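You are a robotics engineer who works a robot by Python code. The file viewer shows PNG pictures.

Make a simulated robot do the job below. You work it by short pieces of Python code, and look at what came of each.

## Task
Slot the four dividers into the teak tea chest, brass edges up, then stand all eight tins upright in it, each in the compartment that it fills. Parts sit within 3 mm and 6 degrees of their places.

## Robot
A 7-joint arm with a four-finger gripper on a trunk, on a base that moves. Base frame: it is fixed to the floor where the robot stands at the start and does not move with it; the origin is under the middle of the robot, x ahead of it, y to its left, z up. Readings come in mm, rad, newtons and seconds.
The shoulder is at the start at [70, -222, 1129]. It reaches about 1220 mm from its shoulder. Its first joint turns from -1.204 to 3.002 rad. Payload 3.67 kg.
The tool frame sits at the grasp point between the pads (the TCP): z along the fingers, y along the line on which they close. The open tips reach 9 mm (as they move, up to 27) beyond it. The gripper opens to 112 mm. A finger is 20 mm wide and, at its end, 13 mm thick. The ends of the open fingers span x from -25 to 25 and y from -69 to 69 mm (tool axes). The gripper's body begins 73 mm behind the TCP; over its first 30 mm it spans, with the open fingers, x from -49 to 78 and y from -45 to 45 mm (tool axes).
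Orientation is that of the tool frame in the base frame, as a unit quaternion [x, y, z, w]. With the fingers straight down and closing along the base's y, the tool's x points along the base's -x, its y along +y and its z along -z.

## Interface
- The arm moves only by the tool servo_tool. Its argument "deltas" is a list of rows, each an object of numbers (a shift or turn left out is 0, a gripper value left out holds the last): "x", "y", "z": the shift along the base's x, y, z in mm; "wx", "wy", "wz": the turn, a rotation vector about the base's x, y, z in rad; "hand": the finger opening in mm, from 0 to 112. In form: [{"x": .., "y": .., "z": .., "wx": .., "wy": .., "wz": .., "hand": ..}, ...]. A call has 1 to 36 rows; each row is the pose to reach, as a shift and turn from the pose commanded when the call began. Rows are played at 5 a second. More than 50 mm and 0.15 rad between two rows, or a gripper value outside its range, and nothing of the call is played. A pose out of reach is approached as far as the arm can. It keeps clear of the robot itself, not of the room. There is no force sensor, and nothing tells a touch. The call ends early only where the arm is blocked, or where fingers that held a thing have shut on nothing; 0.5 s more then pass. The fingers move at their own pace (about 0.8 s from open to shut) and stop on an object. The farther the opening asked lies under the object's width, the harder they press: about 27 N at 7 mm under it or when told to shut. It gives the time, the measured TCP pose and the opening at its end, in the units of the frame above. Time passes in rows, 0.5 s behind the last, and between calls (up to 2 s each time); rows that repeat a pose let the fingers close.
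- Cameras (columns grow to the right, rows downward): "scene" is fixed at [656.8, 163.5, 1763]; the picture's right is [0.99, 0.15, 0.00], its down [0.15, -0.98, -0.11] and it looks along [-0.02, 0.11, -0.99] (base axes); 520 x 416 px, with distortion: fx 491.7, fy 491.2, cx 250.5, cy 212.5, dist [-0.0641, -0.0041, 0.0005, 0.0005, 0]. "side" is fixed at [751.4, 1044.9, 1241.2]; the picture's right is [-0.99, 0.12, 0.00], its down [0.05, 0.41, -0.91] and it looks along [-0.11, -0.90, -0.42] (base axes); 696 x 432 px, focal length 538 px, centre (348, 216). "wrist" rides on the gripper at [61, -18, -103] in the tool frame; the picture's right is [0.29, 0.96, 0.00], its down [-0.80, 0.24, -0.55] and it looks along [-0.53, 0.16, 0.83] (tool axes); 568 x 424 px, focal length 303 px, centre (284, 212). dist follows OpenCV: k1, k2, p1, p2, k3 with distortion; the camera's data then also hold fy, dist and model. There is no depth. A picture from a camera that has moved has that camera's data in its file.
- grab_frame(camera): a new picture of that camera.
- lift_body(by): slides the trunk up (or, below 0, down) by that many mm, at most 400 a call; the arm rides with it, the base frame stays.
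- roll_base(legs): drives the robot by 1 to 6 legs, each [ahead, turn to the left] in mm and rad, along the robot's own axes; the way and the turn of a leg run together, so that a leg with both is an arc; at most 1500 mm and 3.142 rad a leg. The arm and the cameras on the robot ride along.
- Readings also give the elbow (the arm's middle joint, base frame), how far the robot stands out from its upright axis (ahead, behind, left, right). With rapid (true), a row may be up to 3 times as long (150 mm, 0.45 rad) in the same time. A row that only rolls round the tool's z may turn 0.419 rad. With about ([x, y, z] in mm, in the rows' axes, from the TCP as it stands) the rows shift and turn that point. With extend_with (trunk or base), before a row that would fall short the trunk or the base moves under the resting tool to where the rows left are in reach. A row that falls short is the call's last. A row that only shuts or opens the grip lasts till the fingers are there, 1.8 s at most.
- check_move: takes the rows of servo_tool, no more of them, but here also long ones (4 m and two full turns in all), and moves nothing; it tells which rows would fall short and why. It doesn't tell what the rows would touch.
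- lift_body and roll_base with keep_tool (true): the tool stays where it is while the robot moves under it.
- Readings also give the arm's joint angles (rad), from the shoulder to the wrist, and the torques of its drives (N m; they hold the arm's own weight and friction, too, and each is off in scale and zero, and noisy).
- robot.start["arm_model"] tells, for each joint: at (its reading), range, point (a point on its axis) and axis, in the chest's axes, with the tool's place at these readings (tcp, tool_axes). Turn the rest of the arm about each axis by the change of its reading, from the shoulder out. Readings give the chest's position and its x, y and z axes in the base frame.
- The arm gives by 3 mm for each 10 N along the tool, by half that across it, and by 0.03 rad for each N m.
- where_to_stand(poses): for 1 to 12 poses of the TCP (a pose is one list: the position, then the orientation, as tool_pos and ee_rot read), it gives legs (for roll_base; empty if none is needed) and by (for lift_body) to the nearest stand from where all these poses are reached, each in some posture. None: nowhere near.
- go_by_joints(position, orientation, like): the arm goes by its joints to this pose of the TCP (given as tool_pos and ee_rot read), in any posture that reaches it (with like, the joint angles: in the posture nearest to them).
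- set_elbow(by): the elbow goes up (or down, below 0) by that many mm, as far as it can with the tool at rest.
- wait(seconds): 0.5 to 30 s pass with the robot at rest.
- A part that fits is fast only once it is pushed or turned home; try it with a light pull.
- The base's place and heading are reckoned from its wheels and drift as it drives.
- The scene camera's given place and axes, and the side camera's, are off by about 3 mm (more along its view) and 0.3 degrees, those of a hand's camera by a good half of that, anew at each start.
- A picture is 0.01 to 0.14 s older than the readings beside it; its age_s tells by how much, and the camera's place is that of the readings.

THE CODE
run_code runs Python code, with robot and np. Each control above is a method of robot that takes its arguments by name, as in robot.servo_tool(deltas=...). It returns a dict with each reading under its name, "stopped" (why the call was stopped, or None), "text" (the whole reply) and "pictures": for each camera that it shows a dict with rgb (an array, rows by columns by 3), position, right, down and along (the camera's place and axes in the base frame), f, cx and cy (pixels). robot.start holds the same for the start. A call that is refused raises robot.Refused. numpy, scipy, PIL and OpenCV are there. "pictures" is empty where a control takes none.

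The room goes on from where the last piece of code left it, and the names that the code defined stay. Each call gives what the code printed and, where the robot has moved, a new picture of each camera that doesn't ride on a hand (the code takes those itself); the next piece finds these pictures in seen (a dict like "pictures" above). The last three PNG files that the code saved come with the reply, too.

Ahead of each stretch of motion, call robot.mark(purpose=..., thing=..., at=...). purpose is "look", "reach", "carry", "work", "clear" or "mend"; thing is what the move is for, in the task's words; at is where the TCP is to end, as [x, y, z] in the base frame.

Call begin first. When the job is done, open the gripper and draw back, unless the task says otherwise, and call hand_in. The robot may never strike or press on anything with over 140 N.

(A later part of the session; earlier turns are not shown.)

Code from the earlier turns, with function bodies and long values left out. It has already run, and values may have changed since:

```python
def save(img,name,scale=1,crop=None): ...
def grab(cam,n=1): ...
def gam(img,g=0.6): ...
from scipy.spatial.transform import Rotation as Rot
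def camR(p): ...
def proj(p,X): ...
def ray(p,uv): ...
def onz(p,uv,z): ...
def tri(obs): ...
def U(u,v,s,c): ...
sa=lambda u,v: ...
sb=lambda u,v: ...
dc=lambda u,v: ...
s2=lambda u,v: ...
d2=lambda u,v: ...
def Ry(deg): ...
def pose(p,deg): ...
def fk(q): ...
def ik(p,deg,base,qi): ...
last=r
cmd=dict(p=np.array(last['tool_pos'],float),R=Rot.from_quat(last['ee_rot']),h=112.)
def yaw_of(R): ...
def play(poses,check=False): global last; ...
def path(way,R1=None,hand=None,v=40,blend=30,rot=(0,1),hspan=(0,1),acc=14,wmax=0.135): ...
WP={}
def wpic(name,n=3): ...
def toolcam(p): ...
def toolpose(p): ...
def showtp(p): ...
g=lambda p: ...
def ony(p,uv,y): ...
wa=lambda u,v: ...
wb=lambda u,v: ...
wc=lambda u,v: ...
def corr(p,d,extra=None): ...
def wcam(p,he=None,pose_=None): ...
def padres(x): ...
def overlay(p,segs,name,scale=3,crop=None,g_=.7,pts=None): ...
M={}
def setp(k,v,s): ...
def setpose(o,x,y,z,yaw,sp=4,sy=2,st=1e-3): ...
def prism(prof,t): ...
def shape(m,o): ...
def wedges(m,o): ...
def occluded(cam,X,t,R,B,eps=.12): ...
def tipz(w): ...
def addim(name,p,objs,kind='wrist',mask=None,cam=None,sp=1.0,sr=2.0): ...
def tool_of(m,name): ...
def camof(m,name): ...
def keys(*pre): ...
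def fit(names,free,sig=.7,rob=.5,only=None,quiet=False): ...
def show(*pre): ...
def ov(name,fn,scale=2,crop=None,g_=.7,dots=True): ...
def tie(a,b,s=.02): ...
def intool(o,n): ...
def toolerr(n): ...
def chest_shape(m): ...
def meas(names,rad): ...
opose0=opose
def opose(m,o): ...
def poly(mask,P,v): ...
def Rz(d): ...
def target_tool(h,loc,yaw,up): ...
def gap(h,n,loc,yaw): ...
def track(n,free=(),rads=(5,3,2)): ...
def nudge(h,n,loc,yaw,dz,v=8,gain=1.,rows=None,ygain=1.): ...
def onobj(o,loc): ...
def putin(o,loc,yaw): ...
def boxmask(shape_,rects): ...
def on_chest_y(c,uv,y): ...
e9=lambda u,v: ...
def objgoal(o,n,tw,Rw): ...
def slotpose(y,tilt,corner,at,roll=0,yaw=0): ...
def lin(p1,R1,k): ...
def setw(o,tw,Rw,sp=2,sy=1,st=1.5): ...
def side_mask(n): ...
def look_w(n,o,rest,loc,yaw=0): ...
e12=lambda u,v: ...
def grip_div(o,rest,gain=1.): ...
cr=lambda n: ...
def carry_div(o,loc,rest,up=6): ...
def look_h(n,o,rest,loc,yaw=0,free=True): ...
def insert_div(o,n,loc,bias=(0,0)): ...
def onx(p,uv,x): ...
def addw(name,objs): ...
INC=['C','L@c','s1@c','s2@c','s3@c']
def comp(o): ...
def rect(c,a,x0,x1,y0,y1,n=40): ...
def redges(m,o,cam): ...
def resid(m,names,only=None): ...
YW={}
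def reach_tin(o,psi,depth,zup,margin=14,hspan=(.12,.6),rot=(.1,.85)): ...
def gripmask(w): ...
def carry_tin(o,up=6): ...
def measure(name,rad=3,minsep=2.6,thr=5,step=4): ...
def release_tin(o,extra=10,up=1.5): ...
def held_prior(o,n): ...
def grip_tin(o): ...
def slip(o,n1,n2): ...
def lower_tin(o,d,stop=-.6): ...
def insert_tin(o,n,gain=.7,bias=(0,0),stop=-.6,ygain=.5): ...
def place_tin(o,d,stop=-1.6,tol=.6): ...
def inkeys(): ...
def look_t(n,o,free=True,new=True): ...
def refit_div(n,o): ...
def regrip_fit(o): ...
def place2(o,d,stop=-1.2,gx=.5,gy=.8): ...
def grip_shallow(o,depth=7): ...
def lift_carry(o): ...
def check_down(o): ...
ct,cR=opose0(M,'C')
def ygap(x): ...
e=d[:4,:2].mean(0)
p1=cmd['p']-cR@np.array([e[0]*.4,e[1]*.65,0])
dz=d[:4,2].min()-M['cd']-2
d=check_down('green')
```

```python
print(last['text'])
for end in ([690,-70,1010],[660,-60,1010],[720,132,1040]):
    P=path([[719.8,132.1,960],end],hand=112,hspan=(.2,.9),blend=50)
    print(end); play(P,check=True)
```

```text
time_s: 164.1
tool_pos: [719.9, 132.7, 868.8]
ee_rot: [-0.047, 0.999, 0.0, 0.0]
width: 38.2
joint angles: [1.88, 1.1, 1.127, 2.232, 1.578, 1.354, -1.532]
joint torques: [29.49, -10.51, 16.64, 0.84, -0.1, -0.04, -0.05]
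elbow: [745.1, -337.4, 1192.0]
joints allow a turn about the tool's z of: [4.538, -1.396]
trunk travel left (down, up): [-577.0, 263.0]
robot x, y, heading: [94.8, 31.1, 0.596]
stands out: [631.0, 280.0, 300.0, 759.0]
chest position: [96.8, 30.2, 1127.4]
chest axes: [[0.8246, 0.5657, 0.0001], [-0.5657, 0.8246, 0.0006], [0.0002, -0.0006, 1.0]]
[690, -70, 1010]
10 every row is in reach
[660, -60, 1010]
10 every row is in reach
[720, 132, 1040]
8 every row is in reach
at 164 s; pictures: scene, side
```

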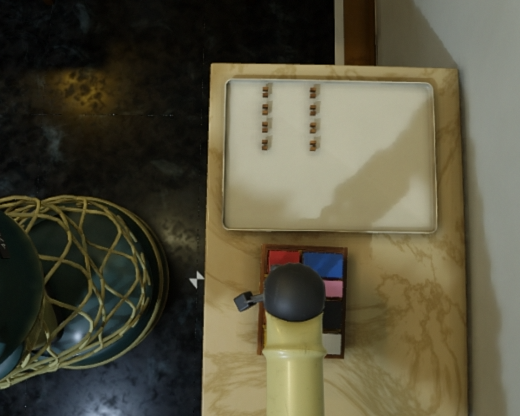

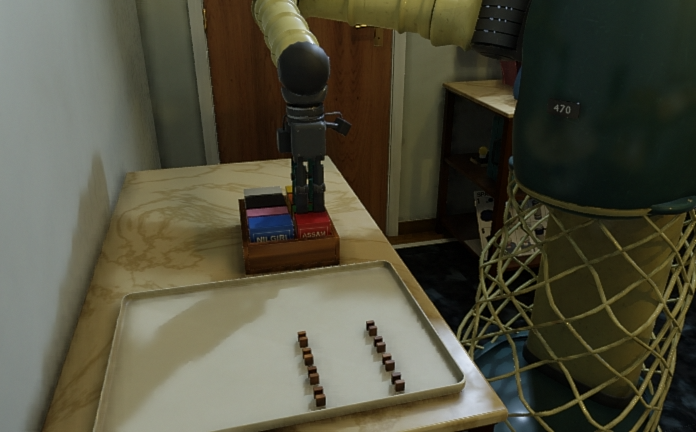

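```python
robot.mark(purpose='clear',thing='teak tea chest',at=[690.,-50.,1000.])
r=play(path([[719.8,132.1,965],[690,-50,1000]],hand=112,hspan=(.15,.8),blend=55))
sc=grab('scene',6); sd=grab('side',6)
print(type(sc))
def img(x): return x['rgb'] if isinstance(x,dict) else x
save(gam(img(sc),.6) if True else img(sc),'a.png',8,(245,232,365,372))
save(gam(img(sd),.6),'b.png',8,(225,160,355,285))
```

```text
t 166.6 rows 10 stopped None pos [688.0, -48.3, 1000.6] err [-2.   1.7  0.6] rot err mrad [3.99 0.19 2.24] w 111.9
  q [2.15, 1.555, 1.234, 2.417, 1.759, 1.721, -1.761] tau [16.79, -21.45, 15.88, -0.73, 0.09, 0.22, 0.12] trunk [-577.0, 263.0]
<class 'dict'>
at 167 s; pictures: scene, side, a.png, b.png
```

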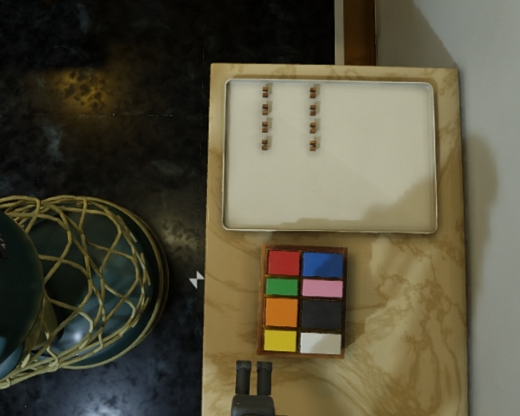

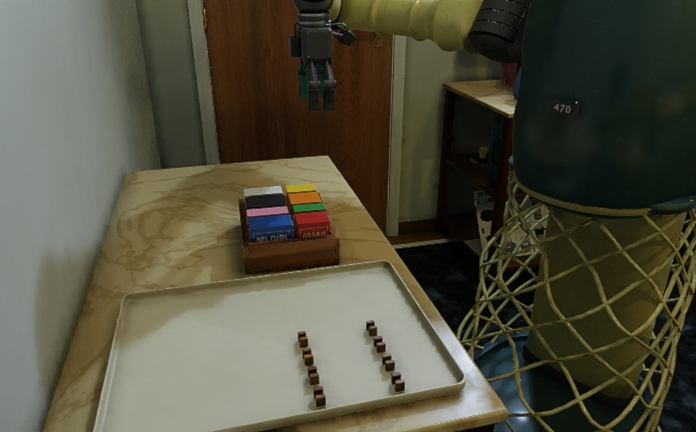

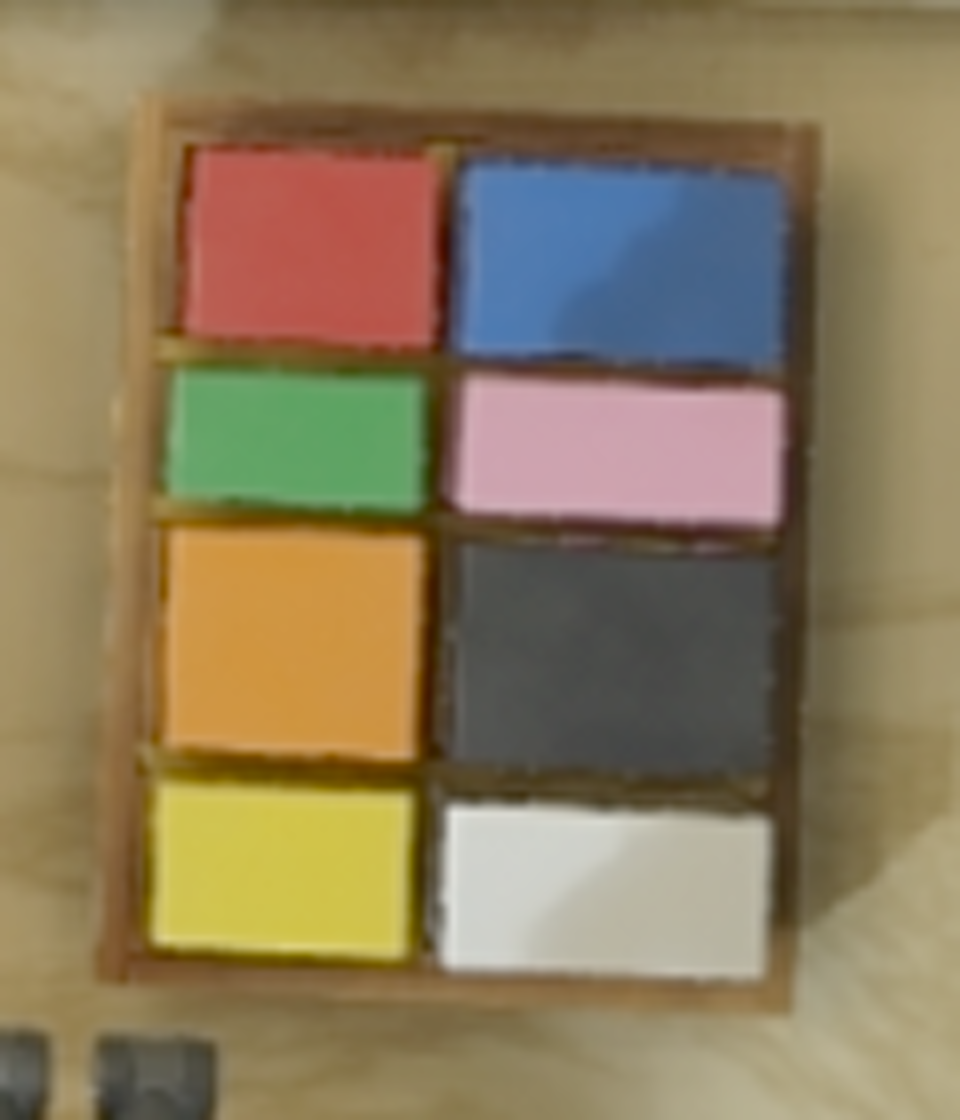

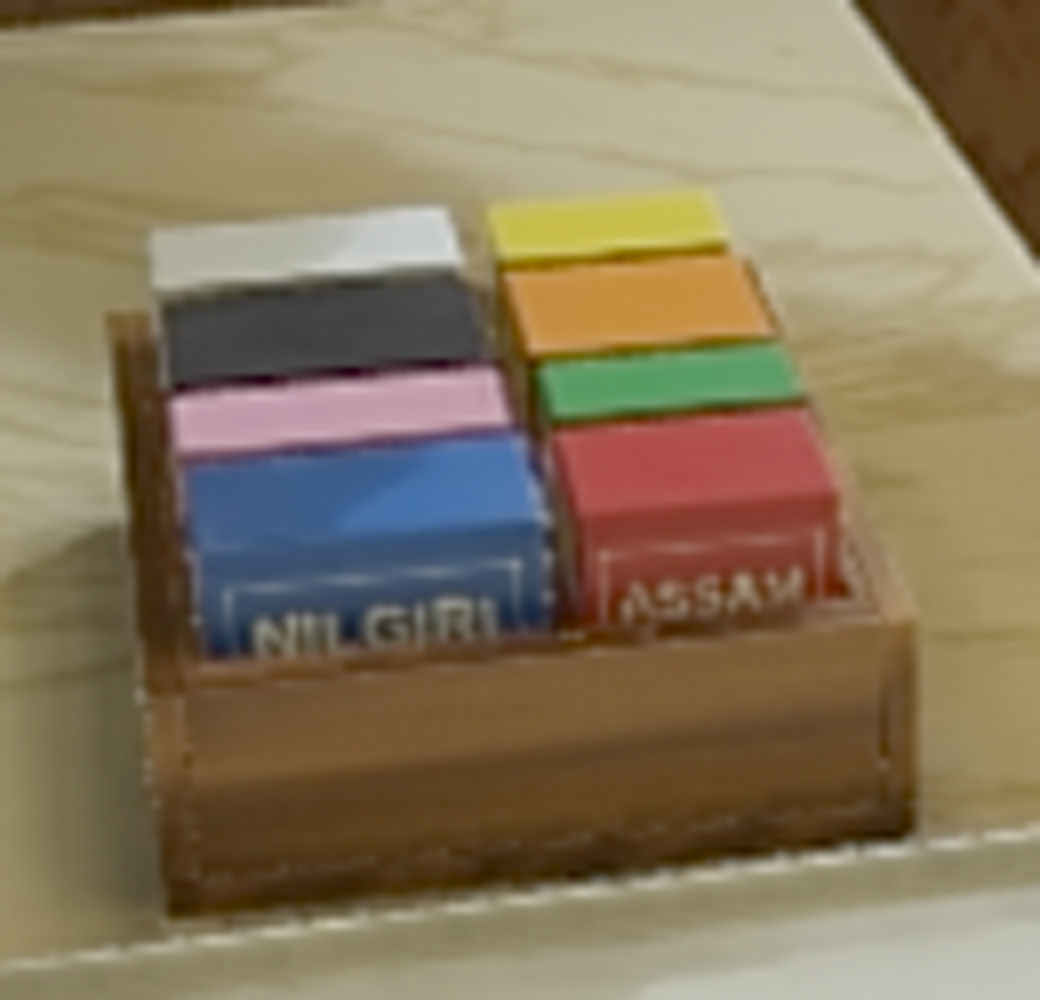

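```python
n='final'; wpic(n)
a=M['C.a']; print('chest',M['C.x'],M['C.y'],M['C.z'],a)
tC,RC=opose(M,'C')
for k in INC[1:]:
    t,R=opose(M,k)
    RCm=RC if isinstance(RC,np.ndarray) else RC.as_matrix(); Rm=R if isinstance(R,np.ndarray) else R.as_matrix()
    l=RCm.T@(t-tC); w=np.degrees(Rot.from_matrix(RCm.T@Rm).as_rotvec())
    o=k[:-2]
    try: c=comp(o)
    except Exception as e: c=None
    print(k,'local',l,'rot',w,'comp',c)
w_=grab('wrist',4); save(gam(w_['rgb'],.7),'a.png',2)
```

```text
chest 763.418467769574 110.96588968826923 814.6648828901391 5.373086573717977
L@c local [-7.97  0.85  0.53] rot [  0.     0.   -89.97] comp None
s1@c local [ -0.26 -51.46  -0.17] rot [0.   0.   0.08] comp None
s2@c local [-0.15  7.36 -0.02] rot [ 0.    0.   -0.33] comp None
s3@c local [ 0.09 44.42  0.16] rot [0.   0.   0.26] comp None
pink@c local [33.61 26.57 26.23] rot [ 0.    0.   -0.02] comp (array([32.93, 25.89, 26.23]), array([0.91, 0.5 ]))
blue@c local [32.19 69.62 26.23] rot [ 0.    0.   -0.08] comp (array([32.92, 70.46, 26.23]), array([0.98, 1.43]))
white@c local [ 33.58 -74.97  26.23] rot [ 0.    0.   -0.02] comp (array([ 32.95, -73.98,  26.23]), array([0.94, 1.09]))
black@c local [ 33.   -21.67  26.23] rot [0. 0. 0.] comp (array([ 32.94, -22.05,  26.23]), array([0.98, 1.41]))
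red@c local [-40.    70.45  26.23] rot [ 0.    0.   -0.31] comp (array([-40.92,  70.46,  26.23]), array([1.  , 1.43]))
orange@c local [-40.41 -22.03  26.23] rot [0.  0.  0.1] comp (array([-40.9 , -22.05,  26.23]), array([1.03, 1.41]))
yellow@c local [-40.42 -72.96  26.23] rot [ 0.  0. -0.] comp (array([-40.89, -73.98,  26.23]), array([1.01, 1.09]))
green@c local [-40.82  25.76  26.17] rot [ 0.    0.   -0.23] comp (array([-40.91,  25.89,  26.23]), array([1.03, 0.52]))
at 167 s; pictures: a.png
```

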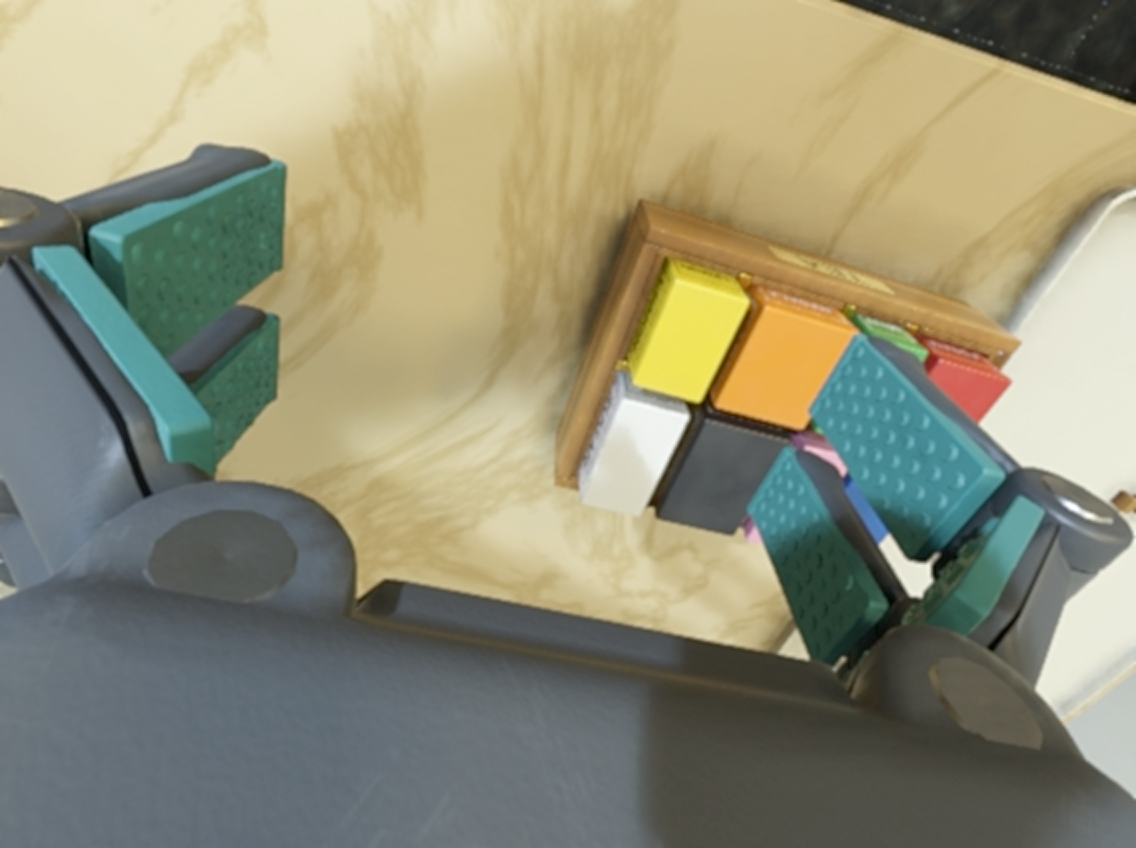

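Request:
hand_in()

```text
Handed in.
```

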